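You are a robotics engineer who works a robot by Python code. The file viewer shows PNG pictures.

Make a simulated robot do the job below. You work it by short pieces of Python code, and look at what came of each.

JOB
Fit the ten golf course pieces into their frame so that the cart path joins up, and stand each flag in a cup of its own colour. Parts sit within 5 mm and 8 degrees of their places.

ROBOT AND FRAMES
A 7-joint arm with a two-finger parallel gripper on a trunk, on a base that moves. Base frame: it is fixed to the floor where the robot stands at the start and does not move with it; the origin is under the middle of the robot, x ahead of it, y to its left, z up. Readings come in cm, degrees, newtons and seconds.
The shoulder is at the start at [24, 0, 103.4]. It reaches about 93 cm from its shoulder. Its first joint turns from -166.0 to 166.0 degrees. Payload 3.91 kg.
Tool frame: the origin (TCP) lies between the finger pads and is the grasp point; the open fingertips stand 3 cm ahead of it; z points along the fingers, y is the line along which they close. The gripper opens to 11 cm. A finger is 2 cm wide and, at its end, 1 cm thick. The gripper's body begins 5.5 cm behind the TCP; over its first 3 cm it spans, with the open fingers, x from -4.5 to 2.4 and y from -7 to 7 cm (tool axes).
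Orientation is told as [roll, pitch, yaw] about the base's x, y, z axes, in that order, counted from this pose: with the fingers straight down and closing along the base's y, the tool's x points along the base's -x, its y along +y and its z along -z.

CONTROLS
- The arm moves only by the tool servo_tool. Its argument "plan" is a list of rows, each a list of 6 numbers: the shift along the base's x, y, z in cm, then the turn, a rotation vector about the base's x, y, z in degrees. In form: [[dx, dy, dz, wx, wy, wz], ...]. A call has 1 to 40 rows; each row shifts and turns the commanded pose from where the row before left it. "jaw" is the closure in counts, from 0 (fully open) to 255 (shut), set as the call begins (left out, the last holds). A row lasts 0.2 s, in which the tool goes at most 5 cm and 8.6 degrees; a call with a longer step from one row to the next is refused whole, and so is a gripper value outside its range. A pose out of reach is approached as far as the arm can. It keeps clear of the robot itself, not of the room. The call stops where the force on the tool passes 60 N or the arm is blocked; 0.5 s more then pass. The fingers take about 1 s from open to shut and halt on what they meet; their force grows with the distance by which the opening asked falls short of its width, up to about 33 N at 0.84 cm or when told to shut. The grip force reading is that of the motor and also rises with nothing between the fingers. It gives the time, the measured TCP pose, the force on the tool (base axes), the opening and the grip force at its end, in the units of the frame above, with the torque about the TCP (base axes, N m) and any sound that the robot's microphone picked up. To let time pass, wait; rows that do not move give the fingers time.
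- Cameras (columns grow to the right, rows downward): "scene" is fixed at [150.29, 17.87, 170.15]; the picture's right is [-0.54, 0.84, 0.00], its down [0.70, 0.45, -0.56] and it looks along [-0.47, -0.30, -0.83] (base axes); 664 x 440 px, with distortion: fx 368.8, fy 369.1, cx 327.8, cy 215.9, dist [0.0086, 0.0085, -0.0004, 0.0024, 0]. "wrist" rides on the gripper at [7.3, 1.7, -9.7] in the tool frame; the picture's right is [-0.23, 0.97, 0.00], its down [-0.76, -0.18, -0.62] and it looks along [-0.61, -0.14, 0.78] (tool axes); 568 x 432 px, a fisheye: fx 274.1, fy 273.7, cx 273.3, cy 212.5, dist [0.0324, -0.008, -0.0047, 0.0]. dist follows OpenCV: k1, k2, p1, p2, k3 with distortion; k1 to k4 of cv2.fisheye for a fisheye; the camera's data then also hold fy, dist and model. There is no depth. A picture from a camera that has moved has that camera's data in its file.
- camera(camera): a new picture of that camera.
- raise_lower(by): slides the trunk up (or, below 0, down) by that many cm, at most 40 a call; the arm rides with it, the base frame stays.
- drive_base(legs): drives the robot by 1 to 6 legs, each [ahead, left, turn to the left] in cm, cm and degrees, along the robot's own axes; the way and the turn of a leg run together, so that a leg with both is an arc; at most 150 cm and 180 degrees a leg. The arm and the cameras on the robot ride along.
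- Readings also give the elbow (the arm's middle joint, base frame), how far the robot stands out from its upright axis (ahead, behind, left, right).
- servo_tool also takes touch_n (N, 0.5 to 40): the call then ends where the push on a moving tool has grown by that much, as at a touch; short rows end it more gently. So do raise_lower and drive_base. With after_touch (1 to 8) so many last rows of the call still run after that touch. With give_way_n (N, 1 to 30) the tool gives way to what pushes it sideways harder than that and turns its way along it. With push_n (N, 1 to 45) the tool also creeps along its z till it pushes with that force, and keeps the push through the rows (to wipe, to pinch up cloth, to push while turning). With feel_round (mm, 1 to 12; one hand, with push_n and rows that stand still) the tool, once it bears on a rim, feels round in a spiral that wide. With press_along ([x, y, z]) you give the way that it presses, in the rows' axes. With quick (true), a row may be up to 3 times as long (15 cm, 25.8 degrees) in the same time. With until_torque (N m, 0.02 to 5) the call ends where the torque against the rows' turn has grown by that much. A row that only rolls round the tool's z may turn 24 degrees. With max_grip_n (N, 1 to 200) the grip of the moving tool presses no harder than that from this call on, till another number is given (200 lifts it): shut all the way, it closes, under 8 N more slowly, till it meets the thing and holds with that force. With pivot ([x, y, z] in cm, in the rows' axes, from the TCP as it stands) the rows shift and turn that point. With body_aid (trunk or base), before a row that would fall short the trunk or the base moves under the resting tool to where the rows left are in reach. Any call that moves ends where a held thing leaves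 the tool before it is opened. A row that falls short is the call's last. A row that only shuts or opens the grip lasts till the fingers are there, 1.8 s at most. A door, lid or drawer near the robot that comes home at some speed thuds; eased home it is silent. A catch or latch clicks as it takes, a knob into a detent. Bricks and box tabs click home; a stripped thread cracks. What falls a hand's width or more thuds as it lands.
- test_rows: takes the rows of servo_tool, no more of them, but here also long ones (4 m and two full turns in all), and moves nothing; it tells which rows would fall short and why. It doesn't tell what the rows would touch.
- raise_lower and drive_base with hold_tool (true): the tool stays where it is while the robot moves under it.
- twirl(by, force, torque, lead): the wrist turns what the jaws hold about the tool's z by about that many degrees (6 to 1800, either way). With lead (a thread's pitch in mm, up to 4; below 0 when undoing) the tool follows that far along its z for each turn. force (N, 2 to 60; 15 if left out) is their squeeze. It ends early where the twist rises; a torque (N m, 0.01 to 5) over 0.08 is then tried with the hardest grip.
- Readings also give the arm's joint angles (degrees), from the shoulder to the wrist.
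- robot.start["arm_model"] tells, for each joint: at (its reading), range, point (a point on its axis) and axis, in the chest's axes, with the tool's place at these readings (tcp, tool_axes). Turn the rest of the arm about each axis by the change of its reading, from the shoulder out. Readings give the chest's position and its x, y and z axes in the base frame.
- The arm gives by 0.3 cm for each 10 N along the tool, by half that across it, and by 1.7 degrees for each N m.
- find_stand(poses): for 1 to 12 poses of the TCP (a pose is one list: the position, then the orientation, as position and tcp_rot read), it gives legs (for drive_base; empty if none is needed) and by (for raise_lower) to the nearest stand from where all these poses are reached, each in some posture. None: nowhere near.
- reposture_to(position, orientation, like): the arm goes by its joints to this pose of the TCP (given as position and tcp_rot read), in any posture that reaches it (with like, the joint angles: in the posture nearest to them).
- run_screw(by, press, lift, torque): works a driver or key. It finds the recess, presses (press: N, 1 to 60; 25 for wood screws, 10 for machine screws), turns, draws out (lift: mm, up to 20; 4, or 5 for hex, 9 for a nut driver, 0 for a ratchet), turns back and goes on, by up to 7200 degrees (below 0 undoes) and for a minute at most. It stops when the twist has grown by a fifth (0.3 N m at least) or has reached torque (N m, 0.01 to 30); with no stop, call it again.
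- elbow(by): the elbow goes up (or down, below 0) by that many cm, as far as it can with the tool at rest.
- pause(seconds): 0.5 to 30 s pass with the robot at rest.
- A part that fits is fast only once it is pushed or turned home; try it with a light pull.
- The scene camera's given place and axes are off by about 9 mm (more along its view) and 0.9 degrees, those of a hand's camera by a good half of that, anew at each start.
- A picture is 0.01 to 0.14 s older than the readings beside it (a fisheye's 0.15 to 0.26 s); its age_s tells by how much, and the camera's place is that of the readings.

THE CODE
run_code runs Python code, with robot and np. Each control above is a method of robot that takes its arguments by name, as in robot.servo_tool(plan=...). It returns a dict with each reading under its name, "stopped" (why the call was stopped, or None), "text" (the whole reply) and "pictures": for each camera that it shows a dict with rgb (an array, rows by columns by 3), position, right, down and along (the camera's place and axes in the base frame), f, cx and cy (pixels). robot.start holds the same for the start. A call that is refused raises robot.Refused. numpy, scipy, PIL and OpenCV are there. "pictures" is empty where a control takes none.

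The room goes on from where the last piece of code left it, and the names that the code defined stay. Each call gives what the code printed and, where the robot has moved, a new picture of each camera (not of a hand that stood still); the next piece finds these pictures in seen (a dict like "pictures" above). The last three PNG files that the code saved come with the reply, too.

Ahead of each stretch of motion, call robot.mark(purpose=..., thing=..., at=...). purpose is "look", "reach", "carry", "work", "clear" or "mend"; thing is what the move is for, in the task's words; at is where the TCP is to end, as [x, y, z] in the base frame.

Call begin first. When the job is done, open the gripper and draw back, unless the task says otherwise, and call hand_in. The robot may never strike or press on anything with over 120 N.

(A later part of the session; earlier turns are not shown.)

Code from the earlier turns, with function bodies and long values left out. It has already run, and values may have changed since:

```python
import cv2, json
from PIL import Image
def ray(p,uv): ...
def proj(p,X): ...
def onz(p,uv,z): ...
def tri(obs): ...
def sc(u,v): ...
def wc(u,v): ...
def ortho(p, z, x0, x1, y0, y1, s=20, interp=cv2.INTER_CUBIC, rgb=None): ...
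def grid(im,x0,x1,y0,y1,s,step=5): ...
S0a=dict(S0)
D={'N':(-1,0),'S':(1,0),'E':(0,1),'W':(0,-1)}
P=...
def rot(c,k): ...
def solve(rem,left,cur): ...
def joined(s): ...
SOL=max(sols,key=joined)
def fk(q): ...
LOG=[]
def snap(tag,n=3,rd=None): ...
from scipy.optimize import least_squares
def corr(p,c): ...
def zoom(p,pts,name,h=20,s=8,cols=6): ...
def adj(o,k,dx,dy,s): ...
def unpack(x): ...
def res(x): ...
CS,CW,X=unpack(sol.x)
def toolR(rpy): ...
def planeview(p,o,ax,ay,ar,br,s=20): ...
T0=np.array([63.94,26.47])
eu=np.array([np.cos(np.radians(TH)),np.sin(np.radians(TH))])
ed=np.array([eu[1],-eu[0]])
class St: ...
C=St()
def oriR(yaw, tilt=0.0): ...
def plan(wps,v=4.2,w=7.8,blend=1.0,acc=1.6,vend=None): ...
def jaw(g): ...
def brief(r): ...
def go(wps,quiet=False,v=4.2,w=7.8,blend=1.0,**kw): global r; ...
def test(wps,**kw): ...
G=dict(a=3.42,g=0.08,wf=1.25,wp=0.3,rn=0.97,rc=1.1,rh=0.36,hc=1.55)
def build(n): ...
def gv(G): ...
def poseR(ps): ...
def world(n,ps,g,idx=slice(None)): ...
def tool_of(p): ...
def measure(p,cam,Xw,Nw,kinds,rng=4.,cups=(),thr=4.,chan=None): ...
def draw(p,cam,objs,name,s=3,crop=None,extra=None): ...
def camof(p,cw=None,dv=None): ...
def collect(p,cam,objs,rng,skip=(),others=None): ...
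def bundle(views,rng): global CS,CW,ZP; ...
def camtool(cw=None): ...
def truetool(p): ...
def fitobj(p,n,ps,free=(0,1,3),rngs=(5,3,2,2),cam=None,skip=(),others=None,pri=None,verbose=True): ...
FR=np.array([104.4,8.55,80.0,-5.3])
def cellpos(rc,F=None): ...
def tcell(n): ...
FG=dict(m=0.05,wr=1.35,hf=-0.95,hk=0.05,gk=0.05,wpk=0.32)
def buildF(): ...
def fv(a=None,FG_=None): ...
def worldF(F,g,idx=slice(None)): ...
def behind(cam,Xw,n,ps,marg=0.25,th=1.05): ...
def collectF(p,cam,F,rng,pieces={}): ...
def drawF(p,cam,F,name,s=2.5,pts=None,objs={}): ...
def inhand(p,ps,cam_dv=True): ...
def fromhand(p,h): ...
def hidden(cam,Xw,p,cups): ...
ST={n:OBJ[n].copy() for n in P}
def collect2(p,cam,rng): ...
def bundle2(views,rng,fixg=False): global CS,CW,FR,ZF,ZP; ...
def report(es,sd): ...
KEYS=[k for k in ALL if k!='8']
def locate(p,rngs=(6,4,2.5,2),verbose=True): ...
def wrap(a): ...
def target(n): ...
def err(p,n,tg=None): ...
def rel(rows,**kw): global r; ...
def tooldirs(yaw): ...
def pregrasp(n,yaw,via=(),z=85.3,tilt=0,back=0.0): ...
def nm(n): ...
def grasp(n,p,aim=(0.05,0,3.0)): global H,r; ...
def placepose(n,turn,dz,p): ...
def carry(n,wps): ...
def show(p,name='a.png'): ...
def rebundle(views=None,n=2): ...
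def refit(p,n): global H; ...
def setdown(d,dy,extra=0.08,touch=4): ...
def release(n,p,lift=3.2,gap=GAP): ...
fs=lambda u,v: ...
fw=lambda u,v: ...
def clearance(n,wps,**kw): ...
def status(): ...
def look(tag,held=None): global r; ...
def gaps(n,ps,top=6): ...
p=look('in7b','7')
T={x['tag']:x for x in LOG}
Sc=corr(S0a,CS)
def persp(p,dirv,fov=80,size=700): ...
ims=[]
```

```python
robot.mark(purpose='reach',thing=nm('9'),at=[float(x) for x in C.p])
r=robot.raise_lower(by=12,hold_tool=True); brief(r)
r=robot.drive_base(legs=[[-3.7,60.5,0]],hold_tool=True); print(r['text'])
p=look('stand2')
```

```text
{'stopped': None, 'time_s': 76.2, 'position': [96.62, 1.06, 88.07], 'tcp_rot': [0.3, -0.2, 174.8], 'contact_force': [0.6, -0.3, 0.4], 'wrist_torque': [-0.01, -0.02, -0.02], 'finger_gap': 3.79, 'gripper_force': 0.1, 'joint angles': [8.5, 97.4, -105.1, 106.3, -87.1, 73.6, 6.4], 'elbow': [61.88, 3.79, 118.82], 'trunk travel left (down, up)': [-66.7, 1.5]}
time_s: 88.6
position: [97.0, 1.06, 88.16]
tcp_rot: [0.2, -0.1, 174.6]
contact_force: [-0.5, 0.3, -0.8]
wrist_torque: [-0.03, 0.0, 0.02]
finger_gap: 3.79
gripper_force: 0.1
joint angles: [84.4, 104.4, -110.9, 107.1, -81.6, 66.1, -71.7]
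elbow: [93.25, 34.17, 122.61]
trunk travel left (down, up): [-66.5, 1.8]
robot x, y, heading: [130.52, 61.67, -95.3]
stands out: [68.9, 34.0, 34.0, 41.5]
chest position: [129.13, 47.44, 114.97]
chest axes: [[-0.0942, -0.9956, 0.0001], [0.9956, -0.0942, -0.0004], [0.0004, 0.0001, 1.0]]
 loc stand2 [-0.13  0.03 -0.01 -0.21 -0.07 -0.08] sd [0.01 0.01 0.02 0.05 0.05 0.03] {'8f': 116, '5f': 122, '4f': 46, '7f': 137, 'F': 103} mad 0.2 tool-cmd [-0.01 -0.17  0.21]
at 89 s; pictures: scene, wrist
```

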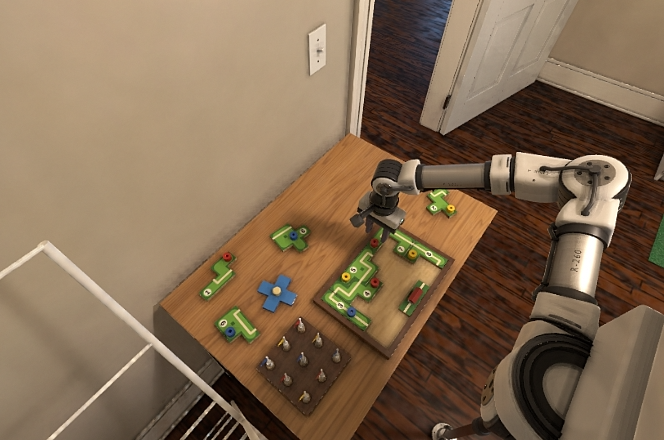

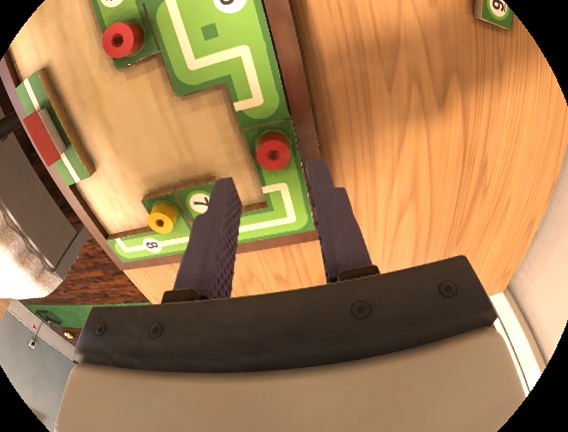

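```python
OFF=np.array([-0.03,-0.15,0.15])
p=pregrasp('9',-197.6,via=[(105.5,-18,87,-196,0)])
g=grasp('9',p,aim=(0.05,0,3.06))
e=placepose('9',-168,1.6,g); print(np.round(e,2))
wps=[(C.p[0],C.p[1]+0.2,87.0,C.yaw-2,0),(e[0]+0.2,e[1]-0.4,88.2,e[3]+1.5,0),e]
test(wps); clearance('9',wps)
```

```text
8 every row is in reach
{'stopped': None, 'time_s': 91.3, 'position': [106.83, -19.99, 85.35], 'tcp_rot': [0.2, -0.1, 162.1], 'contact_force': [0.9, -0.2, 0.7], 'wrist_torque': [-0.03, -0.01, 0.01], 'finger_gap': 3.79, 'gripper_force': 0.0, 'joint angles': [49.2, 95.0, -111.4, 73.5, -78.9, 70.9, -56.0], 'elbow': [100.6, 13.92, 116.85], "joints allow a turn about the tool's z of": [240.0, -110.0], 'trunk travel left (down, up)': [-66.5, 1.8]}
 cmd [106.73 -19.95  85.24] -197.6 err [ 0.1  -0.04  0.11]
 loc pre9 [ 0.03 -0.05 -0.11 -0.    0.04  0.04] sd [0.01 0.01 0.01 0.03 0.06 0.02] {'9': 244, 'P': 44, '5f': 150, '3f': 56, '4f': 140, 'F': 79} mad 0.18 tool-cmd [ 0.07 -0.11  0.1 ]
 fit 9 [106.8  -20.13  79.14 -17.39   0.     0.  ] n 244 mad 0.2 inl 0.96
 cup in tool [0.03 0.03 6.2 ] move [-0.04 -0.04 -3.14]
 force [0.6, -0.4, -0.8]
 gap 2.11 32.8 [-0.12, -0.22, 0.15]
 loc grip9 [ 0.02  0.12 -0.06  0.02  0.02  0.02] sd [0.02 0.02 0.03 0.05 0.08 0.06] {'P': 29, '5f': 102, '4f': 133, 'F': 74} mad 0.24 tool-cmd [ 0.03 -0.09  0.07]
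 fit 9 [106.8  -20.11  79.13 -17.34   0.13  -0.33] n 192 mad 0.14 inl 0.95
 in hand [ 0.09 -0.    3.04]
[  98.03   14.57   84.85 -365.46    0.  ]
25 every row is in reach
 clearance (np.float64(0.44), '8f', array([98.1, 14.3, 86.2]))
at 94 s; pictures: scene, wrist
```

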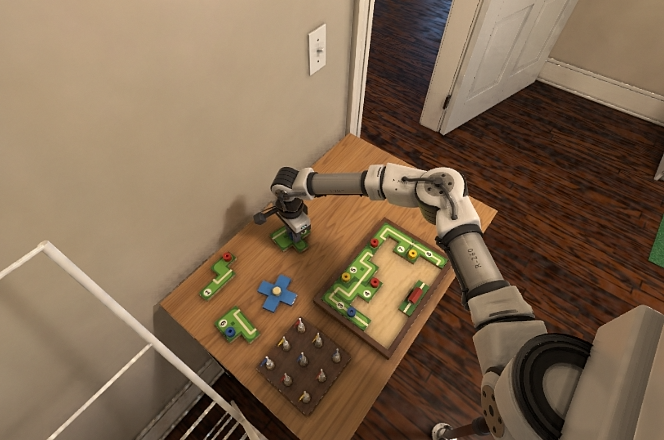

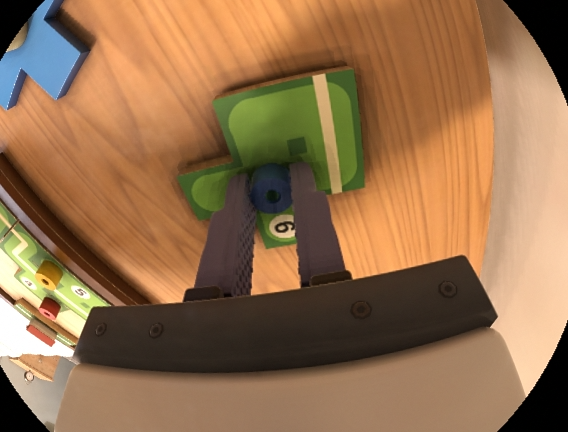

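```python
p=carry('9',wps); rebundle(); refit(p,'9'); d,dy=err(p,'9'); show(p); status()
def best(n):
    """the pose with the most room in the pocket as it is, pulled lightly to the nominal one"""
    tg=target(n)
    def f(x):
        gs=np.array([g[0] for g in sorted(gaps(n,tg+[x[0],x[1],0,x[2]],0),key=lambda g:g[2:])]); return np.maximum(0.16-gs,0)
    s=least_squares(f,np.zeros(3),diff_step=None,x_scale=[.1,.1,1],jac=lambda x:np.stack([(f(x+np.eye(3)[i]*h)-f(x-np.eye(3)[i]*h))/2/h for i,h in enumerate((.02,.02,.2))],1))
    b=tg+[s.x[0],s.x[1],0,s.x[2]]; print(' best offset',s.x.round(2),gaps(n,b,4)); return b
b=best('9'); d,dy=err(p,'9',b)
```

```text
{'stopped': None, 'time_s': 99.6, 'position': [98.08, 14.38, 84.95], 'tcp_rot': [0.5, -0.1, -5.7], 'contact_force': [0.4, -0.3, -1.3], 'wrist_torque': [-0.03, -0.02, -0.01], 'finger_gap': 2.11, 'gripper_force': 33.3, 'joint angles': [103.6, 104.7, -114.4, 125.7, -91.4, 62.2, 109.5], 'elbow': [93.96, 45.87, 122.57], "joints allow a turn about the tool's z of": [60.0, -280.0], 'trunk travel left (down, up)': [-66.5, 1.8]}
 cmd [98.03 14.57 84.85] -365.4590662930491 err [ 0.05 -0.19  0.1 ]
 loc hover9 [-0.01 -0.01 -0.1   0.06 -0.07 -0.18] sd [0.01 0.01 0.01 0.06 0.06 0.04] {'8f': 133, '5f': 87, '7f': 197, 'F': 97} mad 0.27 tool-cmd [-0.04 -0.15  0.19]
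 fit 9 [ 97.92  14.44  81.99 174.68  -0.35  -0.41] n 188 mad 0.14 inl 0.97
 in hand [ 0.09 -0.    3.05]
mad [(1460, 0.12), (269, 0.12), (505, 0.13), (1036, 0.1), (469, 0.14), (418, 0.12), (228, 0.13), (495, 0.11), (473, 0.11), (456, 0.1), (362, 0.15), (103, 0.17), (292, 0.11), (250, 0.08), (249, 0.08), (247, 0.08), (882, 0.13), (608, 0.13), (493, 0.12), (437, 0.12), (780, 0.11), (565, 0.1), (625, 0.12), (563, 0.13), (436, 0.14), (45, 0.11), (326, 0.12), (334, 0.11), (320, 0.11), (525, 0.14), (714, 0.16), (339, 0.2), (515, 0.15)]
CW [ 0.04 -0.44 -0.17 -0.07  0.09  0.24] sd [0.01 0.01 0.01 0.02 0.03 0.03] ZP 79.15 ZF 80.38
FR [104.22   8.72  80.14  -5.21] [0.02 0.02 0.02 0.04] {'m': 0.06, 'wr': 1.364, 'hf': -0.769, 'hk': 0.239, 'gk': 0.053, 'wpk': 0.311} [0.01 0.01 0.01 0.01 0.   0.01]
{'a': 3.404, 'g': 0.055, 'wf': 1.256, 'wp': 0.315, 'rn': 0.989, 'rc': 1.111, 'rh': 0.368, 'hc': 1.457}
 fit 9 [ 97.92  14.45  82.   174.83  -0.28  -0.46] n 187 mad 0.15 inl 0.97
 to go: d [-0.02 -0.03 -1.62] turn -0.03 worst cell 0.04 lowest cell -0.03
8f [-0.02 -0.01] 0.17 | 5f [0.04 0.04] -0.14 | 3f [-0.01 -0.04] 0.32 | 4f [-0.04  0.07] -0.21 | 7f [ 0.06 -0.06] 0.3 | 
 best offset [0. 0. 0.] [(0.106, 'club', (2, 5), 'S'), (0.106, 'club', (3, 4), 'E'), (0.106, 'free', (2, 3), 'S'), (0.106, 'free', (2, 3), 'W')]
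 to go: d [-0.02 -0.03 -1.62] turn -0.03 worst cell 0.04 lowest cell -0.03
at 100 s; pictures: scene, wrist, a.png
```

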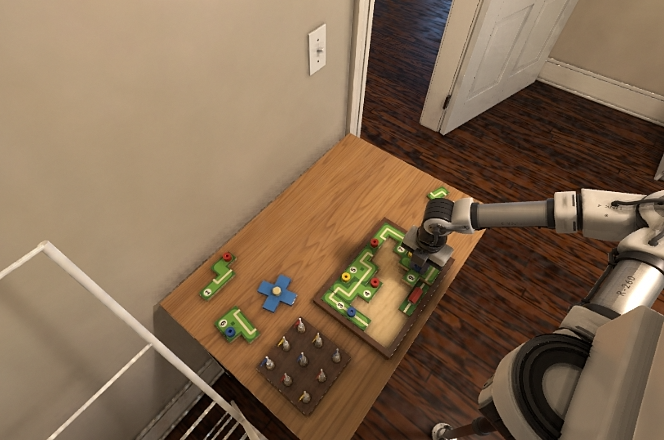

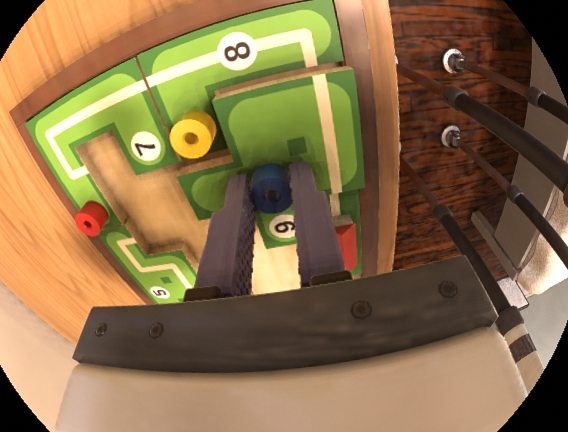

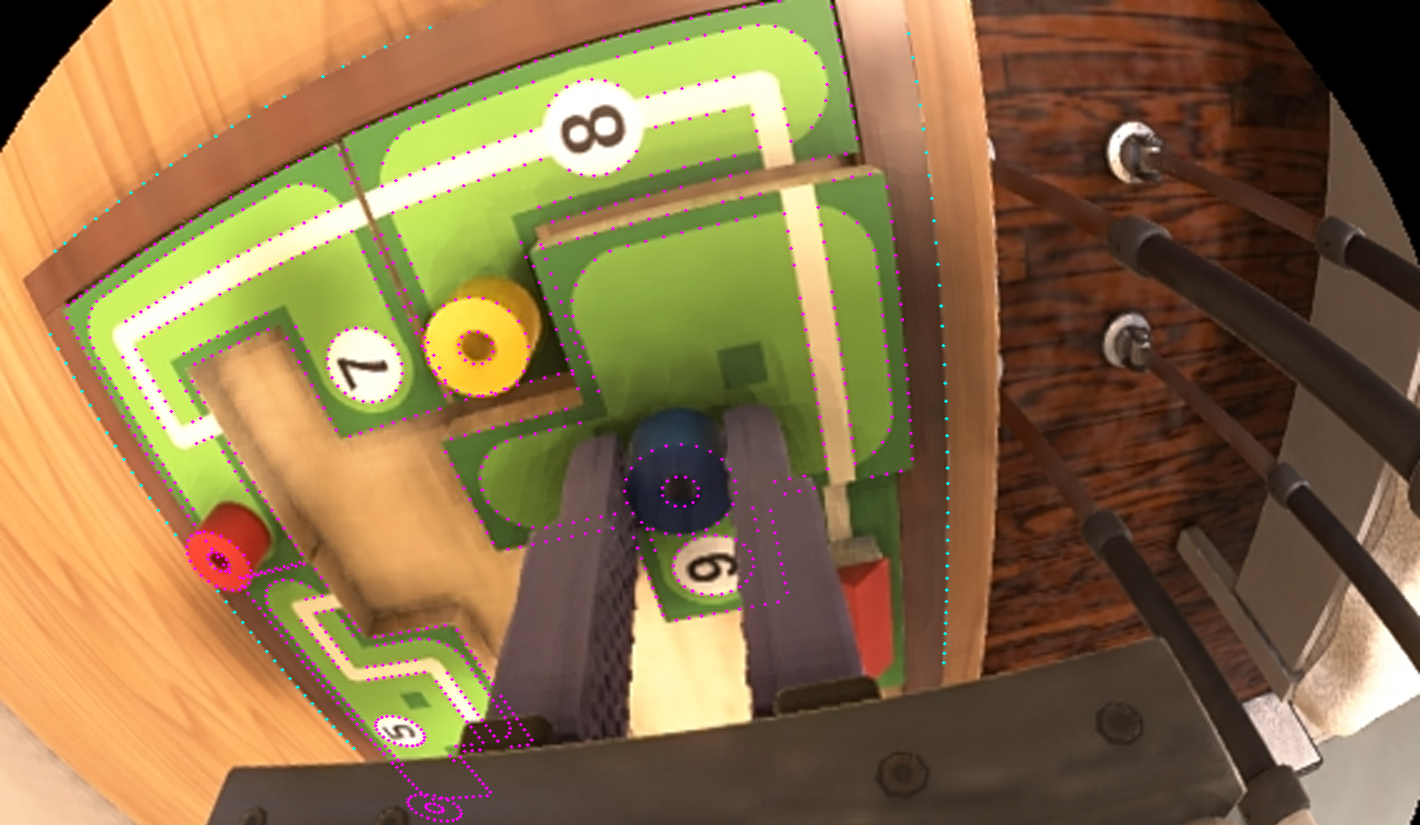

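```python
setdown(d,dy,extra=0.06)
p=look('in9','9'); d,dy=err(p,'9'); print(gaps('9',p['held']['9']))
```

```text
{'stopped': None, 'time_s': 101.4, 'position': [98.03, 14.39, 83.31], 'tcp_rot': [0.2, -0.1, -5.8], 'contact_force': [-2.0, -0.4, 2.3], 'wrist_torque': [-0.13, 0.03, -0.09], 'finger_gap': 2.11, 'gripper_force': 33.1, 'joint angles': [102.8, 103.2, -116.4, 124.9, -93.7, 61.2, 110.2], 'elbow': [93.49, 45.57, 121.83], "joints allow a turn about the tool's z of": [60.0, -280.0], 'trunk travel left (down, up)': [-66.5, 1.8]}
 cmd [98.01 14.54 83.17] -365.49 err [ 0.02 -0.15  0.14]
 loc in9 [-0.08 -0.06 -0.03 -0.04  0.05 -0.04] sd [0.   0.01 0.01 0.05 0.05 0.03] {'8f': 135, '5f': 71, '7f': 197, 'F': 102} mad 0.17 tool-cmd [-0.04 -0.11  0.27]
 fit 9 [ 97.89  14.45  80.38 174.67   0.24  -0.38] n 189 mad 0.2 inl 0.97
 in hand [0.09 0.   3.06]
 to go: d [ 0.02 -0.02 -0.  ] turn 0.13 worst cell 0.03 lowest cell -0.02
[(0.081, 'wall', (1, 5), 'E'), (0.088, '8f', (2, 3), 'N'), (0.088, 'club', (3, 4), 'E'), (0.088, 'wall', (2, 5), 'E'), (0.106, '8f', (1, 4), 'N'), (0.113, 'club', (2, 5), 'S')]
at 102 s; pictures: scene, wrist
```

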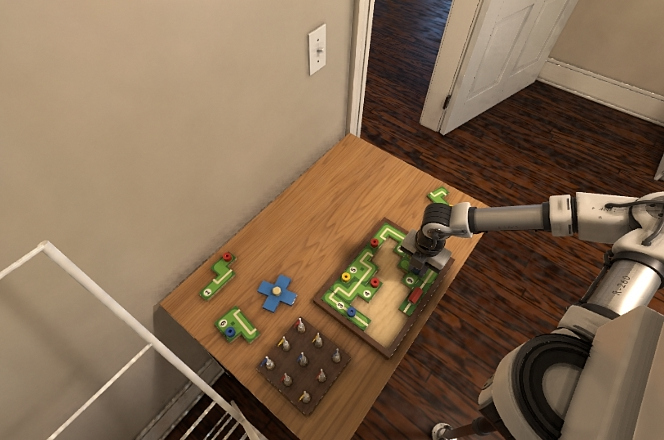

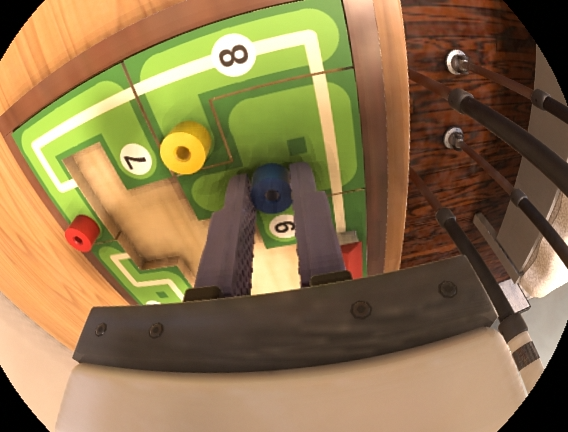

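```python
release('9',p)
p=pregrasp('2',-383.9,via=[(C.p[0]-3,C.p[1],87.3,C.yaw-2,0),(75,14.1,86.8,-383,0)])
g=grasp('2',p,aim=(0.05,0,3.06))
e=placepose('2',198,1.6,g); print(np.round(e,2))
wps=[(C.p[0]+0.2,C.p[1],87.4,C.yaw+2,0),(C.p[0]+8,C.p[1]-2,88.6,C.yaw+35,0),(e[0]-0.3,e[1],88.2,e[3]-1.5,0),e]
test(wps); clearance('2',wps)
```

```text
{'stopped': None, 'time_s': 103.4, 'position': [98.05, 14.36, 86.48], 'tcp_rot': [0.1, -0.1, -5.9], 'contact_force': [0.1, -0.1, -0.1], 'wrist_torque': [-0.02, 0.0, 0.02], 'finger_gap': 3.79, 'gripper_force': 0.1, 'joint angles': [104.5, 106.3, -112.5, 126.4, -89.3, 62.7, 108.9], 'elbow': [93.99, 46.41, 123.78], "joints allow a turn about the tool's z of": [60.0, -280.0], 'trunk travel left (down, up)': [-66.5, 1.8]}
 cmd [98.01 14.54 86.37] -365.49 err [ 0.04 -0.18  0.11]
8 every row is in reach
{'stopped': None, 'time_s': 105.4, 'position': [72.82, 13.91, 85.32], 'tcp_rot': [0.1, -0.3, -24.1], 'contact_force': [-0.2, -0.3, 0.0], 'wrist_torque': [-0.01, 0.02, -0.02], 'finger_gap': 3.79, 'gripper_force': 0.0, 'joint angles': [96.7, 97.1, -113.5, 76.6, -76.6, 69.3, 84.6], 'elbow': [92.25, 41.83, 118.09], "joints allow a turn about the tool's z of": [90.0, -250.0], 'trunk travel left (down, up)': [-66.5, 1.8]}
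 cmd [72.83 14.17 85.25] -383.9 err [-0.01 -0.26  0.07]
 loc pre2 [-0.09 -0.12 -0.07  0.02 -0.01 -0.02] sd [0.01 0.01 0.02 0.09 0.09 0.08] {'2': 196} mad 0.12 tool-cmd [-0.11 -0.23  0.14]
 fit 2 [ 72.71  14.06  79.15 -23.48   0.     0.  ] n 196 mad 0.11 inl 0.96
 cup in tool [0.08 0.09 6.24] move [ 0.02  0.1  -3.18]
 force [-0.5, 0.4, 0.1]
 gap 2.06 33.5 [0.14, -0.12, 0.01]
nothing seen
 fit 2 [ 72.68  14.24  79.14 -23.57  -0.09   0.03] n 152 mad 0.13 inl 0.94
 in hand [ 0.01 -0.01  3.11]
[ 114.25    6.24   84.94 -185.53    0.  ]
29 every row is in reach
 clearance (np.float64(0.63), '3f', array([114.2,   6.1,  85.1]))
at 109 s; pictures: scene, wrist
```

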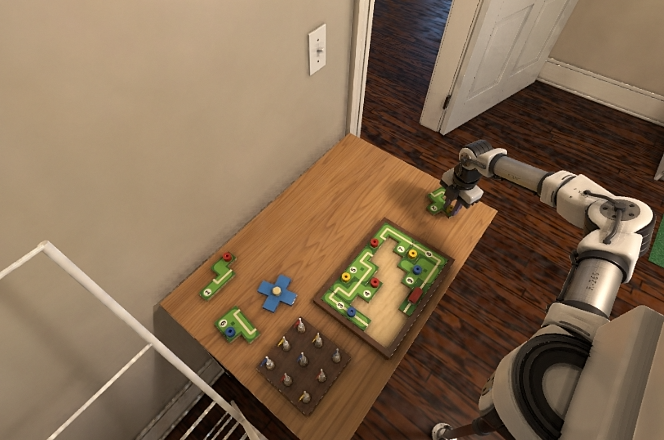

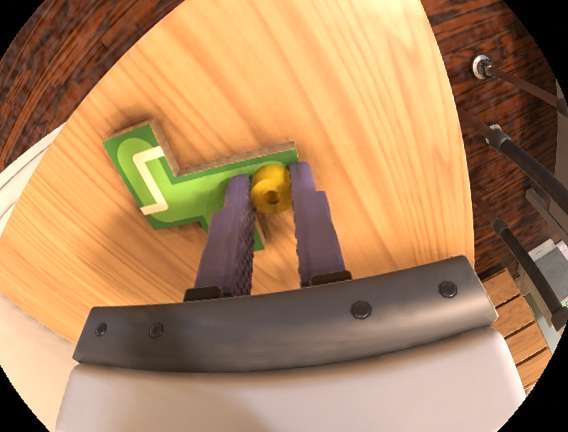

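```python
p=carry('2',wps); rebundle([S0a]+[x for x in LOG if x['tag']!='grip2']); refit(p,'2'); show(p); status()
LOG[:]=[x for x in LOG if x['tag']!='grip2']
b=best('2'); d,dy=err(p,'2',b)
```

```text
{'stopped': None, 'time_s': 114.8, 'position': [114.2, 6.05, 85.06], 'tcp_rot': [0.4, -0.1, 174.4], 'contact_force': [0.2, -0.4, -0.5], 'wrist_torque': [-0.02, -0.01, -0.04], 'finger_gap': 2.06, 'gripper_force': 32.8, 'joint angles': [80.6, 99.0, -111.5, 132.4, -98.3, 68.0, -38.0], 'elbow': [92.84, 31.63, 119.37], "joints allow a turn about the tool's z of": [220.0, -130.0], 'trunk travel left (down, up)': [-66.5, 1.8]}
 cmd [114.25   6.24  84.94] -185.53280938326398 err [-0.05 -0.19  0.12]
 loc hover2 [ 0.03  0.02 -0.03  0.05 -0.02 -0.05] sd [0.01 0.01 0.01 0.05 0.07 0.04] {'5f': 81, '3f': 147, '4f': 101, 'F': 98} mad 0.23 tool-cmd [-0.1  -0.19  0.24]
 fit 2 [114.17   6.07  82.08 174.98   0.72  -0.08] n 150 mad 0.16 inl 0.95
 in hand [ 0.02 -0.04  3.09]
mad [(1460, 0.12), (270, 0.12), (505, 0.13), (1035, 0.1), (469, 0.14), (418, 0.11), (228, 0.13), (493, 0.11), (473, 0.11), (456, 0.1), (363, 0.15), (103, 0.16), (292, 0.11), (250, 0.08), (249, 0.08), (247, 0.08), (882, 0.13), (609, 0.13), (492, 0.12), (437, 0.12), (781, 0.11), (565, 0.1), (627, 0.12), (561, 0.13), (437, 0.14), (45, 0.12), (326, 0.12), (334, 0.11), (318, 0.1), (525, 0.13), (714, 0.16), (340, 0.22), (515, 0.15), (505, 0.16), (197, 0.11), (427, 0.23)]
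CW [ 0.04 -0.45 -0.18 -0.06  0.07  0.25] sd [0.01 0.01 0.01 0.02 0.02 0.03] ZP 79.15 ZF 80.38
FR [104.23   8.72  80.14  -5.22] [0.02 0.02 0.02 0.04] {'m': 0.058, 'wr': 1.363, 'hf': -0.768, 'hk': 0.243, 'gk': 0.053, 'wpk': 0.31} [0.01 0.01 0.01 0.01 0.   0.01]
{'a': 3.404, 'g': 0.055, 'wf': 1.256, 'wp': 0.315, 'rn': 0.987, 'rc': 1.111, 'rh': 0.37, 'hc': 1.458}
 fit 2 [114.18   6.08  82.08 174.96   0.72  -0.1 ] n 149 mad 0.16 inl 0.95
8f [-0.02 -0.  ] 0.16 | 5f [0.03 0.04] -0.17 | 3f [-0.01 -0.04] 0.33 | 4f [-0.04  0.08] -0.14 | 7f [ 0.06 -0.05] 0.32 | 9f [-0.03  0.02] -0.11 | 
 best offset [-0.02  0.01 -0.05] [(0.057, '4f', (6, 3), 'W'), (0.062, '4f', (7, 2), 'W'), (0.082, '3f', (7, 3), 'S'), (0.088, 'free', (6, 3), 'E')]
 to go: d [ 0.05  0.04 -1.7 ] turn -0.24 worst cell 0.08 lowest cell -0.09
at 115 s; pictures: scene, wrist, a.png
```

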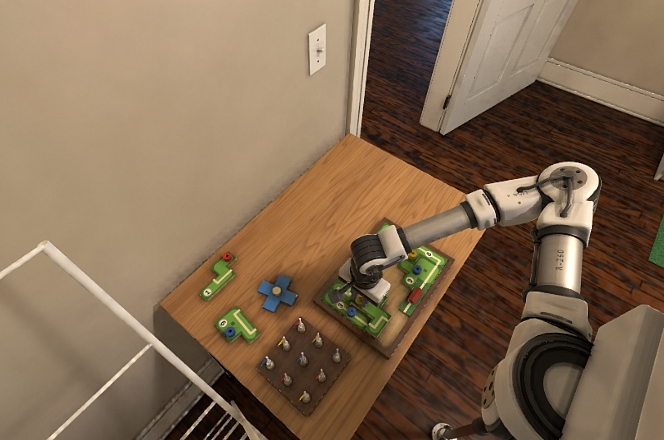

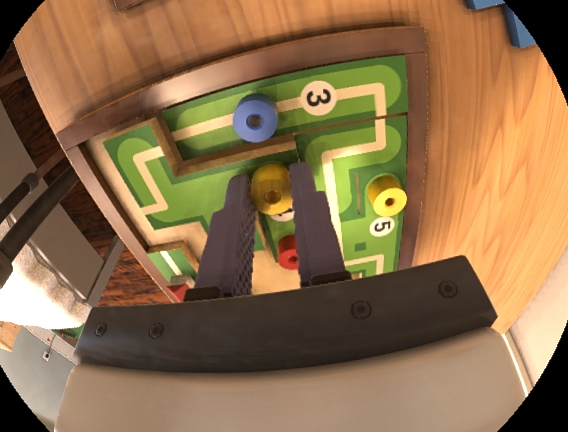

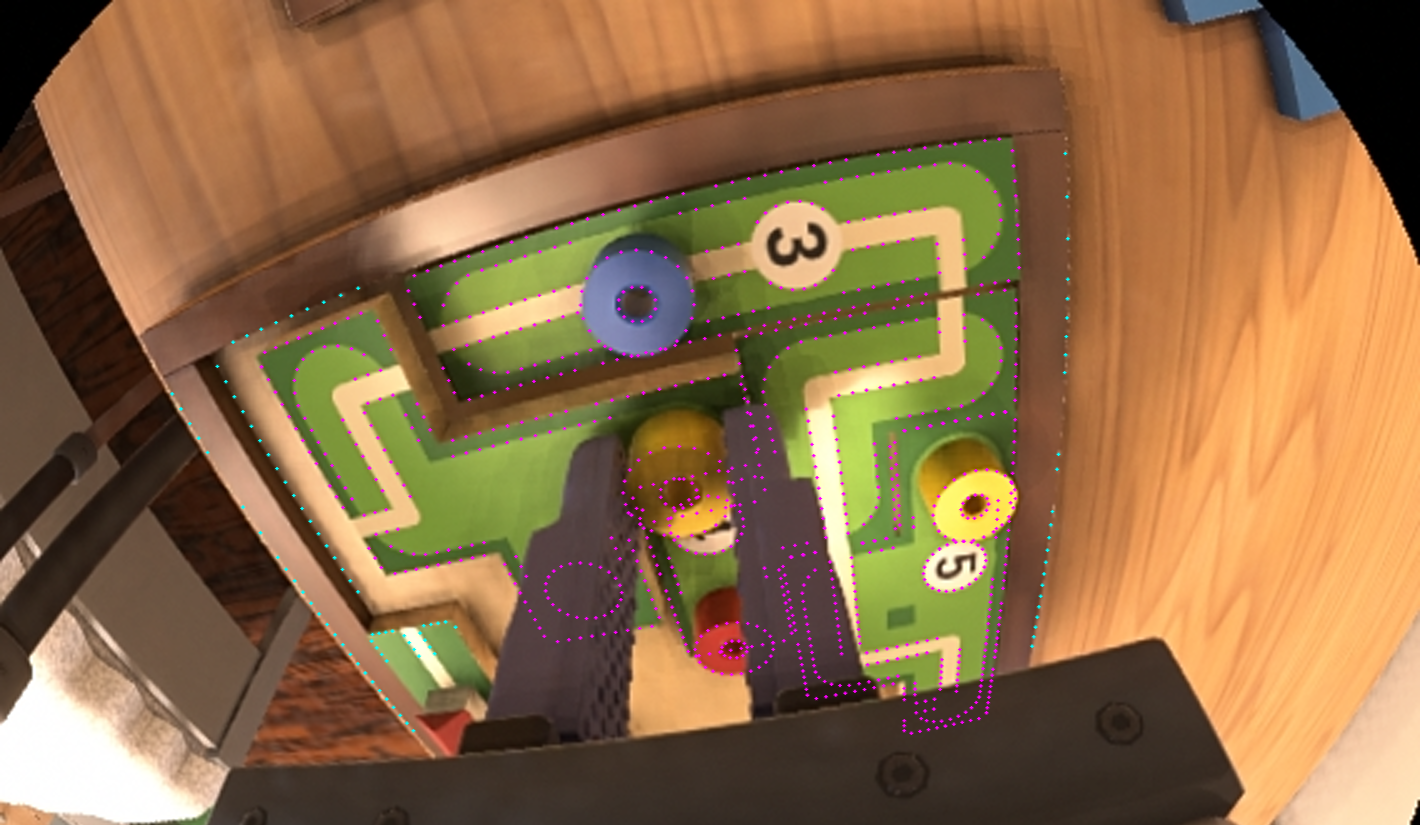

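```python
setdown(d+[0,0.02,0],dy*0.7,extra=0.03)
p=look('in2','2'); d,dy=err(p,'2'); print(gaps('2',p['held']['2']))
```

```text
{'stopped': None, 'time_s': 116.5, 'position': [114.12, 6.14, 83.59], 'tcp_rot': [0.3, -0.1, 174.3], 'contact_force': [0.5, -0.1, 1.8], 'wrist_torque': [0.14, -0.02, -0.02], 'finger_gap': 2.06, 'gripper_force': 32.8, 'joint angles': [79.9, 97.6, -113.8, 131.4, -100.6, 67.1, -37.6], 'elbow': [92.71, 31.13, 118.75], "joints allow a turn about the tool's z of": [230.0, -130.0], 'trunk travel left (down, up)': [-66.5, 1.8]}
 cmd [114.3    6.29  83.2 ] -185.7 err [-0.18 -0.15  0.39]
 loc in2 [-0.05  0.04 -0.05 -0.15  0.    0.02] sd [0.01 0.01 0.01 0.05 0.07 0.04] {'5f': 63, '3f': 147, '4f': 94, 'F': 68} mad 0.23 tool-cmd [-0.23 -0.2   0.29]
 fit 2 [114.09   6.14  80.39 174.81   0.31  -0.27] n 150 mad 0.14 inl 0.95
 in hand [ 0.02 -0.06  3.11]
 to go: d [ 0.16 -0.04 -0.01] turn -0.03 worst cell 0.17 lowest cell -0.05
[(-0.059, 'free', (7, 4), 'N'), (-0.057, 'free', (6, 3), 'N'), (-0.009, '4f', (7, 2), 'N'), (0.063, '4f', (6, 3), 'W'), (0.073, '4f', (7, 2), 'W'), (0.076, 'free', (8, 4), 'E')]
at 117 s; pictures: scene, wrist
```

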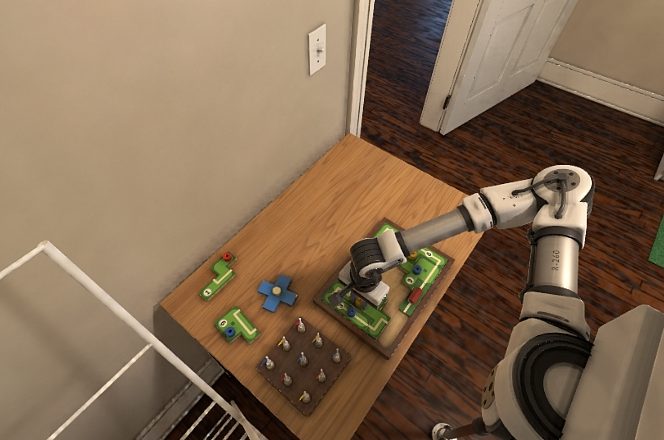

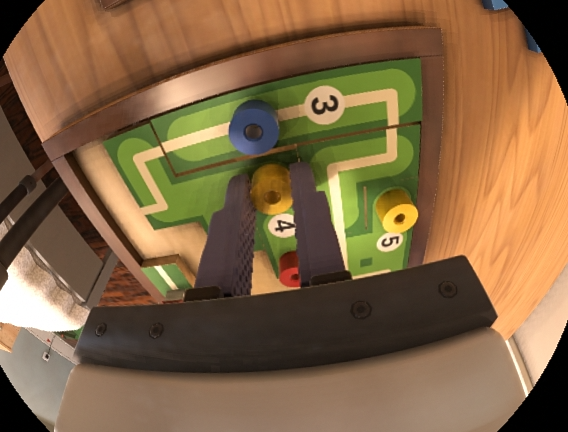

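```python
rel([[0.08,-0.01,0.2,0,0,0],[0.09,-0.01,0,0,0,0]])
p=look('in2b','2'); d,dy=err(p,'2'); print(gaps('2',p['held']['2']))
```

```text
{'stopped': None, 'time_s': 117.6, 'position': [114.36, 6.06, 83.56], 'tcp_rot': [0.4, 0.0, 174.3], 'contact_force': [-0.5, -0.5, 0.4], 'wrist_torque': [-0.02, 0.05, -0.01], 'finger_gap': 2.06, 'gripper_force': 32.7, 'joint angles': [79.8, 97.7, -113.7, 131.8, -100.7, 67.2, -37.1], 'elbow': [92.57, 31.27, 118.45], "joints allow a turn about the tool's z of": [220.0, -130.0], 'trunk travel left (down, up)': [-66.5, 1.8]}
 cmd [114.47   6.27  83.4 ] -185.7 err [-0.11 -0.21  0.16]
 loc in2b [-0.01  0.02  0.   -0.1   0.01 -0.05] sd [0.01 0.01 0.01 0.05 0.07 0.04] {'5f': 63, '3f': 146, '4f': 94, 'F': 64} mad 0.2 tool-cmd [-0.2  -0.16  0.21]
 fit 2 [114.26   6.14  80.5  174.54   0.25   0.  ] n 151 mad 0.18 inl 0.93
 in hand [-0.   -0.04  3.12]
 to go: d [-0.01 -0.04 -0.12] turn 0.23 worst cell 0.06 lowest cell -0.03
[(0.042, '3f', (7, 3), 'S'), (0.043, 'free', (6, 3), 'E'), (0.057, 'free', (7, 4), 'E'), (0.07, 'wall', (8, 4), 'S'), (0.071, 'free', (8, 4), 'E'), (0.075, '3f', (7, 2), 'S')]
at 118 s; pictures: scene, wrist
```

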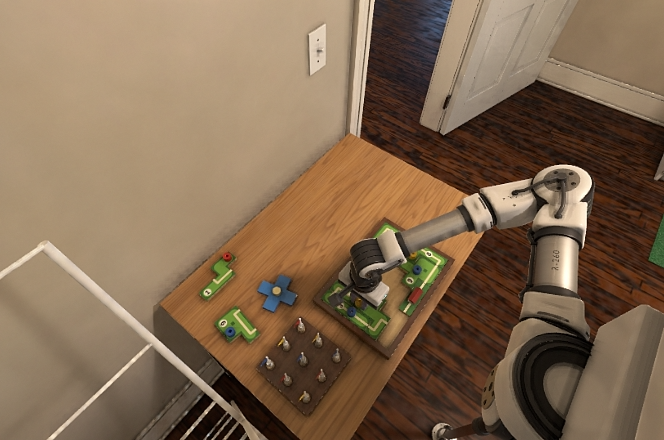

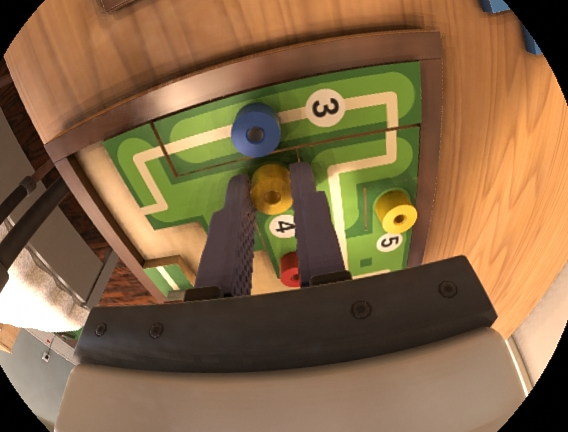

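```python
release('2',p,lift=4)
Sc=corr(S0a,CS)
for z in(60,80,90,100,110,120):
    a=onz(Sc,[(47,247),(150,340),(235,412)],z); print(z,a[:,:2].round(1).tolist(),'u',((a[:,:2]-T0)@eu).round(1),'d',((a[:,:2]-T0)@ed).round(1))
T={x['tag']:x for x in LOG}
for uv in [fw(62,520),fw(30,700),fw(5,900)]:
    dd=ray(camof(T['hover5']),uv)[0]; o=camof(T['hover5'])['position']
    print([ (o+dd*(x-o[0])/dd[0]).round(1).tolist() for x in(148,152,160)])
Image.fromarray(S0a['rgb'][220:440,0:330]).resize((1320,880),Image.LANCZOS).save('a.png')
```

```text
{'stopped': None, 'time_s': 119.6, 'position': [114.38, 6.16, 87.54], 'tcp_rot': [0.4, 0.0, 174.3], 'contact_force': [0.0, 0.6, -1.2], 'wrist_torque': [0.01, 0.0, 0.03], 'finger_gap': 3.81, 'gripper_force': 0.0, 'joint angles': [81.8, 101.1, -107.5, 133.8, -94.4, 69.6, -38.5], 'elbow': [92.72, 32.44, 120.85], "joints allow a turn about the tool's z of": [210.0, -130.0], 'trunk travel left (down, up)': [-66.5, 1.8]}
 cmd [114.47   6.27  87.4 ] -185.7 err [-0.09 -0.11  0.14]
60 [[147.3, -96.3], [149.9, -42.5], [150.5, -9.0]] u [94.7 92.1 89.6] d [114.2  60.4  27. ]
80 [[147.7, -75.5], [149.8, -31.4], [150.4, -4.0]] u [93.2 91.  89. ] d [93.4 49.4 22. ]
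90 [[147.9, -65.0], [149.8, -25.9], [150.3, -1.5]] u [92.4 90.5 88.6] d [83.  43.9 19.6]
100 [[148.2, -54.6], [149.8, -20.3], [150.2, 1.0]] u [91.6 90.  88.3] d [72.6 38.4 17.1]
110 [[148.4, -44.2], [149.8, -14.8], [150.2, 3.5]] u [90.8 89.4 88. ] d [62.2 32.8 14.6]
120 [[148.6, -33.8], [149.8, -9.2], [150.1, 6.0]] u [90.1 88.9 87.7] d [51.9 27.3 12.1]
[[148.0, -1.6, 77.5], [152.0, -1.0, 75.8], [160.0, 0.2, 72.5]]
[[148.0, 0.1, 81.4], [152.0, 0.9, 80.1], [160.0, 2.5, 77.6]]
[[148.0, 1.9, 85.6], [152.0, 2.9, 84.7], [160.0, 4.8, 83.0]]
at 120 s; pictures: scene, wrist, a.png
```

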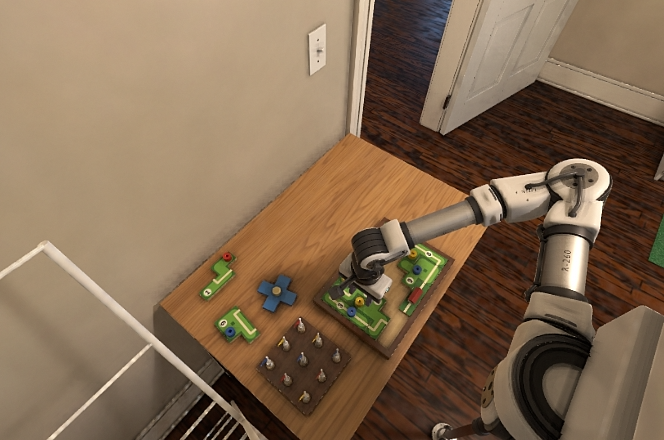

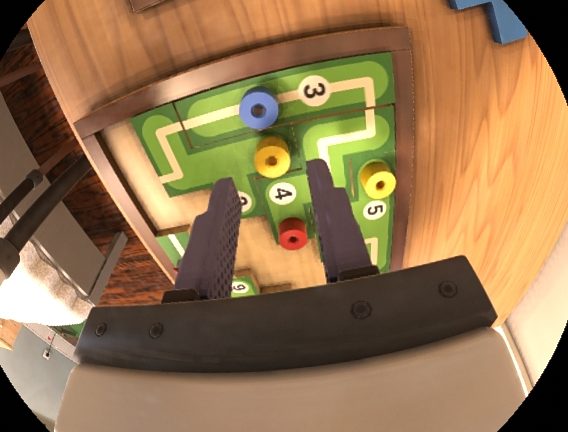

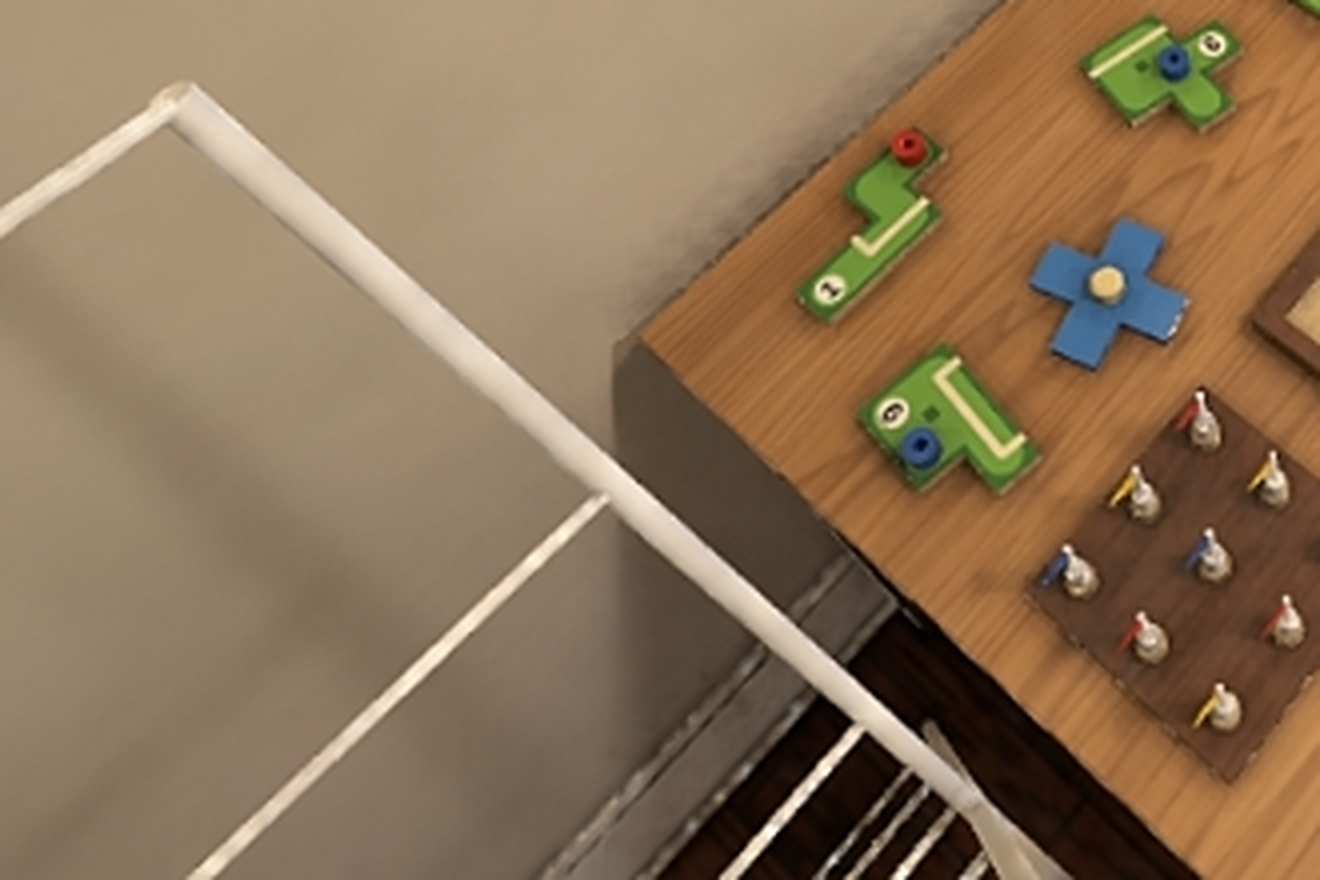

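```python
OFF=np.array([-0.06,-0.16,0.17])
p=pregrasp('6',-228,via=[(121.5,-7.5,88.5,-205,0),(135.5,-16.3,87,-227,0)])
g=grasp('6',p,aim=(0.05,0,3.06))
e=placepose('6',98,1.6,g); print(np.round(e,2))
wps=[(C.p[0]-0.3,C.p[1],87.0,C.yaw+1,0),(118,-13,87.8,C.yaw+40,0),(e[0]+0.3,e[1]-0.3,88,e[3]-1.5,0),e]
test(wps); clearance('6',wps)
```

```text
10 every row is in reach
{'stopped': None, 'time_s': 122.0, 'position': [137.72, -16.63, 85.31], 'tcp_rot': [0.1, -0.1, 132.0], 'contact_force': [0.1, 0.3, 0.1], 'wrist_torque': [-0.02, 0.02, -0.01], 'finger_gap': 3.81, 'gripper_force': 0.0, 'joint angles': [28.4, 92.0, -105.4, 90.4, -88.1, 74.8, 14.1], 'elbow': [110.93, 5.63, 115.1], "joints allow a turn about the tool's z of": [160.0, -180.0], 'trunk travel left (down, up)': [-66.5, 1.8]}
 cmd [137.8  -16.46  85.23] -228.0 err [-0.08 -0.17  0.08]
 loc pre6 [ 0.15  0.02 -0.08  0.15  0.01 -0.04] sd [0.01 0.01 0.02 0.07 0.08 0.04] {'1': 185, '6': 202, 'P': 33} mad 0.25 tool-cmd [-0.09 -0.26  0.13]
 fit 6 [137.81 -16.69  79.15 -13.29   0.     0.  ] n 202 mad 0.14 inl 0.97
 cup in tool [ 0.06 -0.1   6.21] move [ 0.07  0.06 -3.15]
 force [0.0, -0.6, -0.3]
 gap 2.07 33.0 [0.09, -0.13, 0.09]
 loc grip6 [ 0.27 -0.02  0.06  0.16 -0.09 -0.25] sd [0.03 0.02 0.03 0.09 0.09 0.1 ] {'1': 150, 'P': 28} mad 0.37 tool-cmd [ 0.06 -0.27  0.32]
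 fit 6 [137.96 -16.66  79.33 -13.47   0.21  -0.51] n 160 mad 0.17 inl 0.95
 in hand [ 0.03 -0.02  3.07]
[  97.36    7.77   84.88 -129.76    0.  ]
16 every row is in reach
 clearance (np.float64(0.53), '7f', array([97.5,  7.5, 86.2]))
at 125 s; pictures: scene, wrist
```

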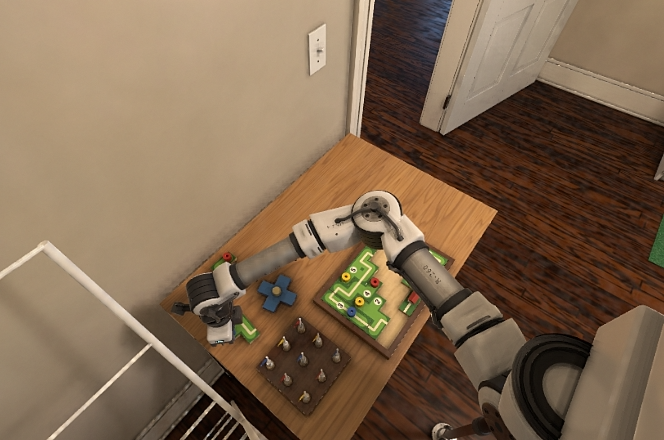

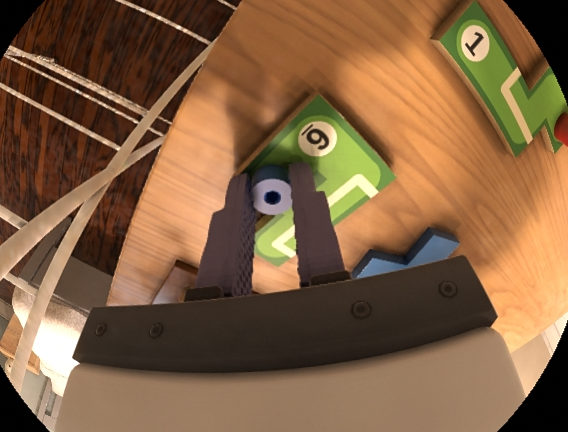

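```python
p=carry('6',wps); rebundle(); refit(p,'6'); show(p); status()
b=best('6'); d,dy=err(p,'6',b)
```

```text
{'stopped': None, 'time_s': 128.5, 'position': [97.42, 7.67, 85.16], 'tcp_rot': [0.0, 0.1, -130.1], 'contact_force': [0.3, -1.0, -0.2], 'wrist_torque': [0.0, 0.03, 0.0], 'finger_gap': 2.07, 'gripper_force': 32.9, 'joint angles': [95.8, 97.1, -109.5, 116.5, -92.3, 69.3, -125.4], 'elbow': [92.16, 41.32, 118.45], "joints allow a turn about the tool's z of": [300.0, -40.0], 'trunk travel left (down, up)': [-66.5, 1.8]}
 cmd [97.36  7.77 84.88] -129.7571970242046 err [ 0.06 -0.1   0.28]
 loc hover6 [-0.11  0.06  0.08  0.03 -0.05 -0.04] sd [0.01 0.01 0.   0.04 0.04 0.02] {'8f': 132, '5f': 163, '4f': 106, '7f': 35, '9f': 162, 'F': 98} mad 0.17 tool-cmd [-0.07 -0.18  0.25]
 fit 6 [97.29  7.6  82.01 84.56  0.02 -0.2 ] n 155 mad 0.16 inl 0.95
 in hand [ 0.   -0.02  3.12]
mad [(1459, 0.12), (270, 0.12), (504, 0.13), (1034, 0.11), (469, 0.14), (418, 0.11), (228, 0.13), (493, 0.1), (474, 0.11), (456, 0.09), (362, 0.15), (103, 0.17), (291, 0.12), (250, 0.08), (249, 0.09), (247, 0.08), (882, 0.13), (609, 0.13), (490, 0.13), (435, 0.12), (782, 0.11), (565, 0.1), (627, 0.13), (561, 0.13), (437, 0.15), (45, 0.11), (325, 0.12), (333, 0.11), (319, 0.1), (525, 0.13), (714, 0.16), (340, 0.22), (517, 0.14), (505, 0.16), (197, 0.11), (427, 0.21), (375, 0.22), (366, 0.2), (420, 0.15), (179, 0.19), (701, 0.16)]
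CW [ 0.04 -0.44 -0.17 -0.06  0.05  0.27] sd [0.01 0.01 0.01 0.02 0.02 0.03] ZP 79.16 ZF 80.38
FR [104.23   8.71  80.14  -5.24] [0.01 0.02 0.02 0.03] {'m': 0.056, 'wr': 1.362, 'hf': -0.766, 'hk': 0.242, 'gk': 0.054, 'wpk': 0.311} [0.01 0.01 0.01 0.01 0.   0.01]
{'a': 3.404, 'g': 0.055, 'wf': 1.256, 'wp': 0.313, 'rn': 0.985, 'rc': 1.11, 'rh': 0.38, 'hc': 1.463}
 fit 6 [97.3   7.6  82.02 84.52  0.04 -0.17] n 156 mad 0.15 inl 0.94
8f [-0.02 -0.  ] 0.15 | 5f [0.03 0.03] -0.21 | 3f [-0.01 -0.05] 0.33 | 4f [-0.05  0.07] -0.04 | 7f [ 0.06 -0.05] 0.32 | 9f [-0.01  0.02] -0.12 | 2f [0.01 0.06] -0.21 | 
 best offset [ 0.01 -0.02  0.32] [(0.02, '5f', (3, 1), 'W'), (0.076, '7f', (1, 1), 'E'), (0.086, 'free', (3, 2), 'S'), (0.089, '7f', (1, 1), 'N')]
 to go: d [ 0.01  0.03 -1.64] turn 0.56 worst cell 0.08 lowest cell -0.01
at 129 s; pictures: scene, wrist, a.png
```

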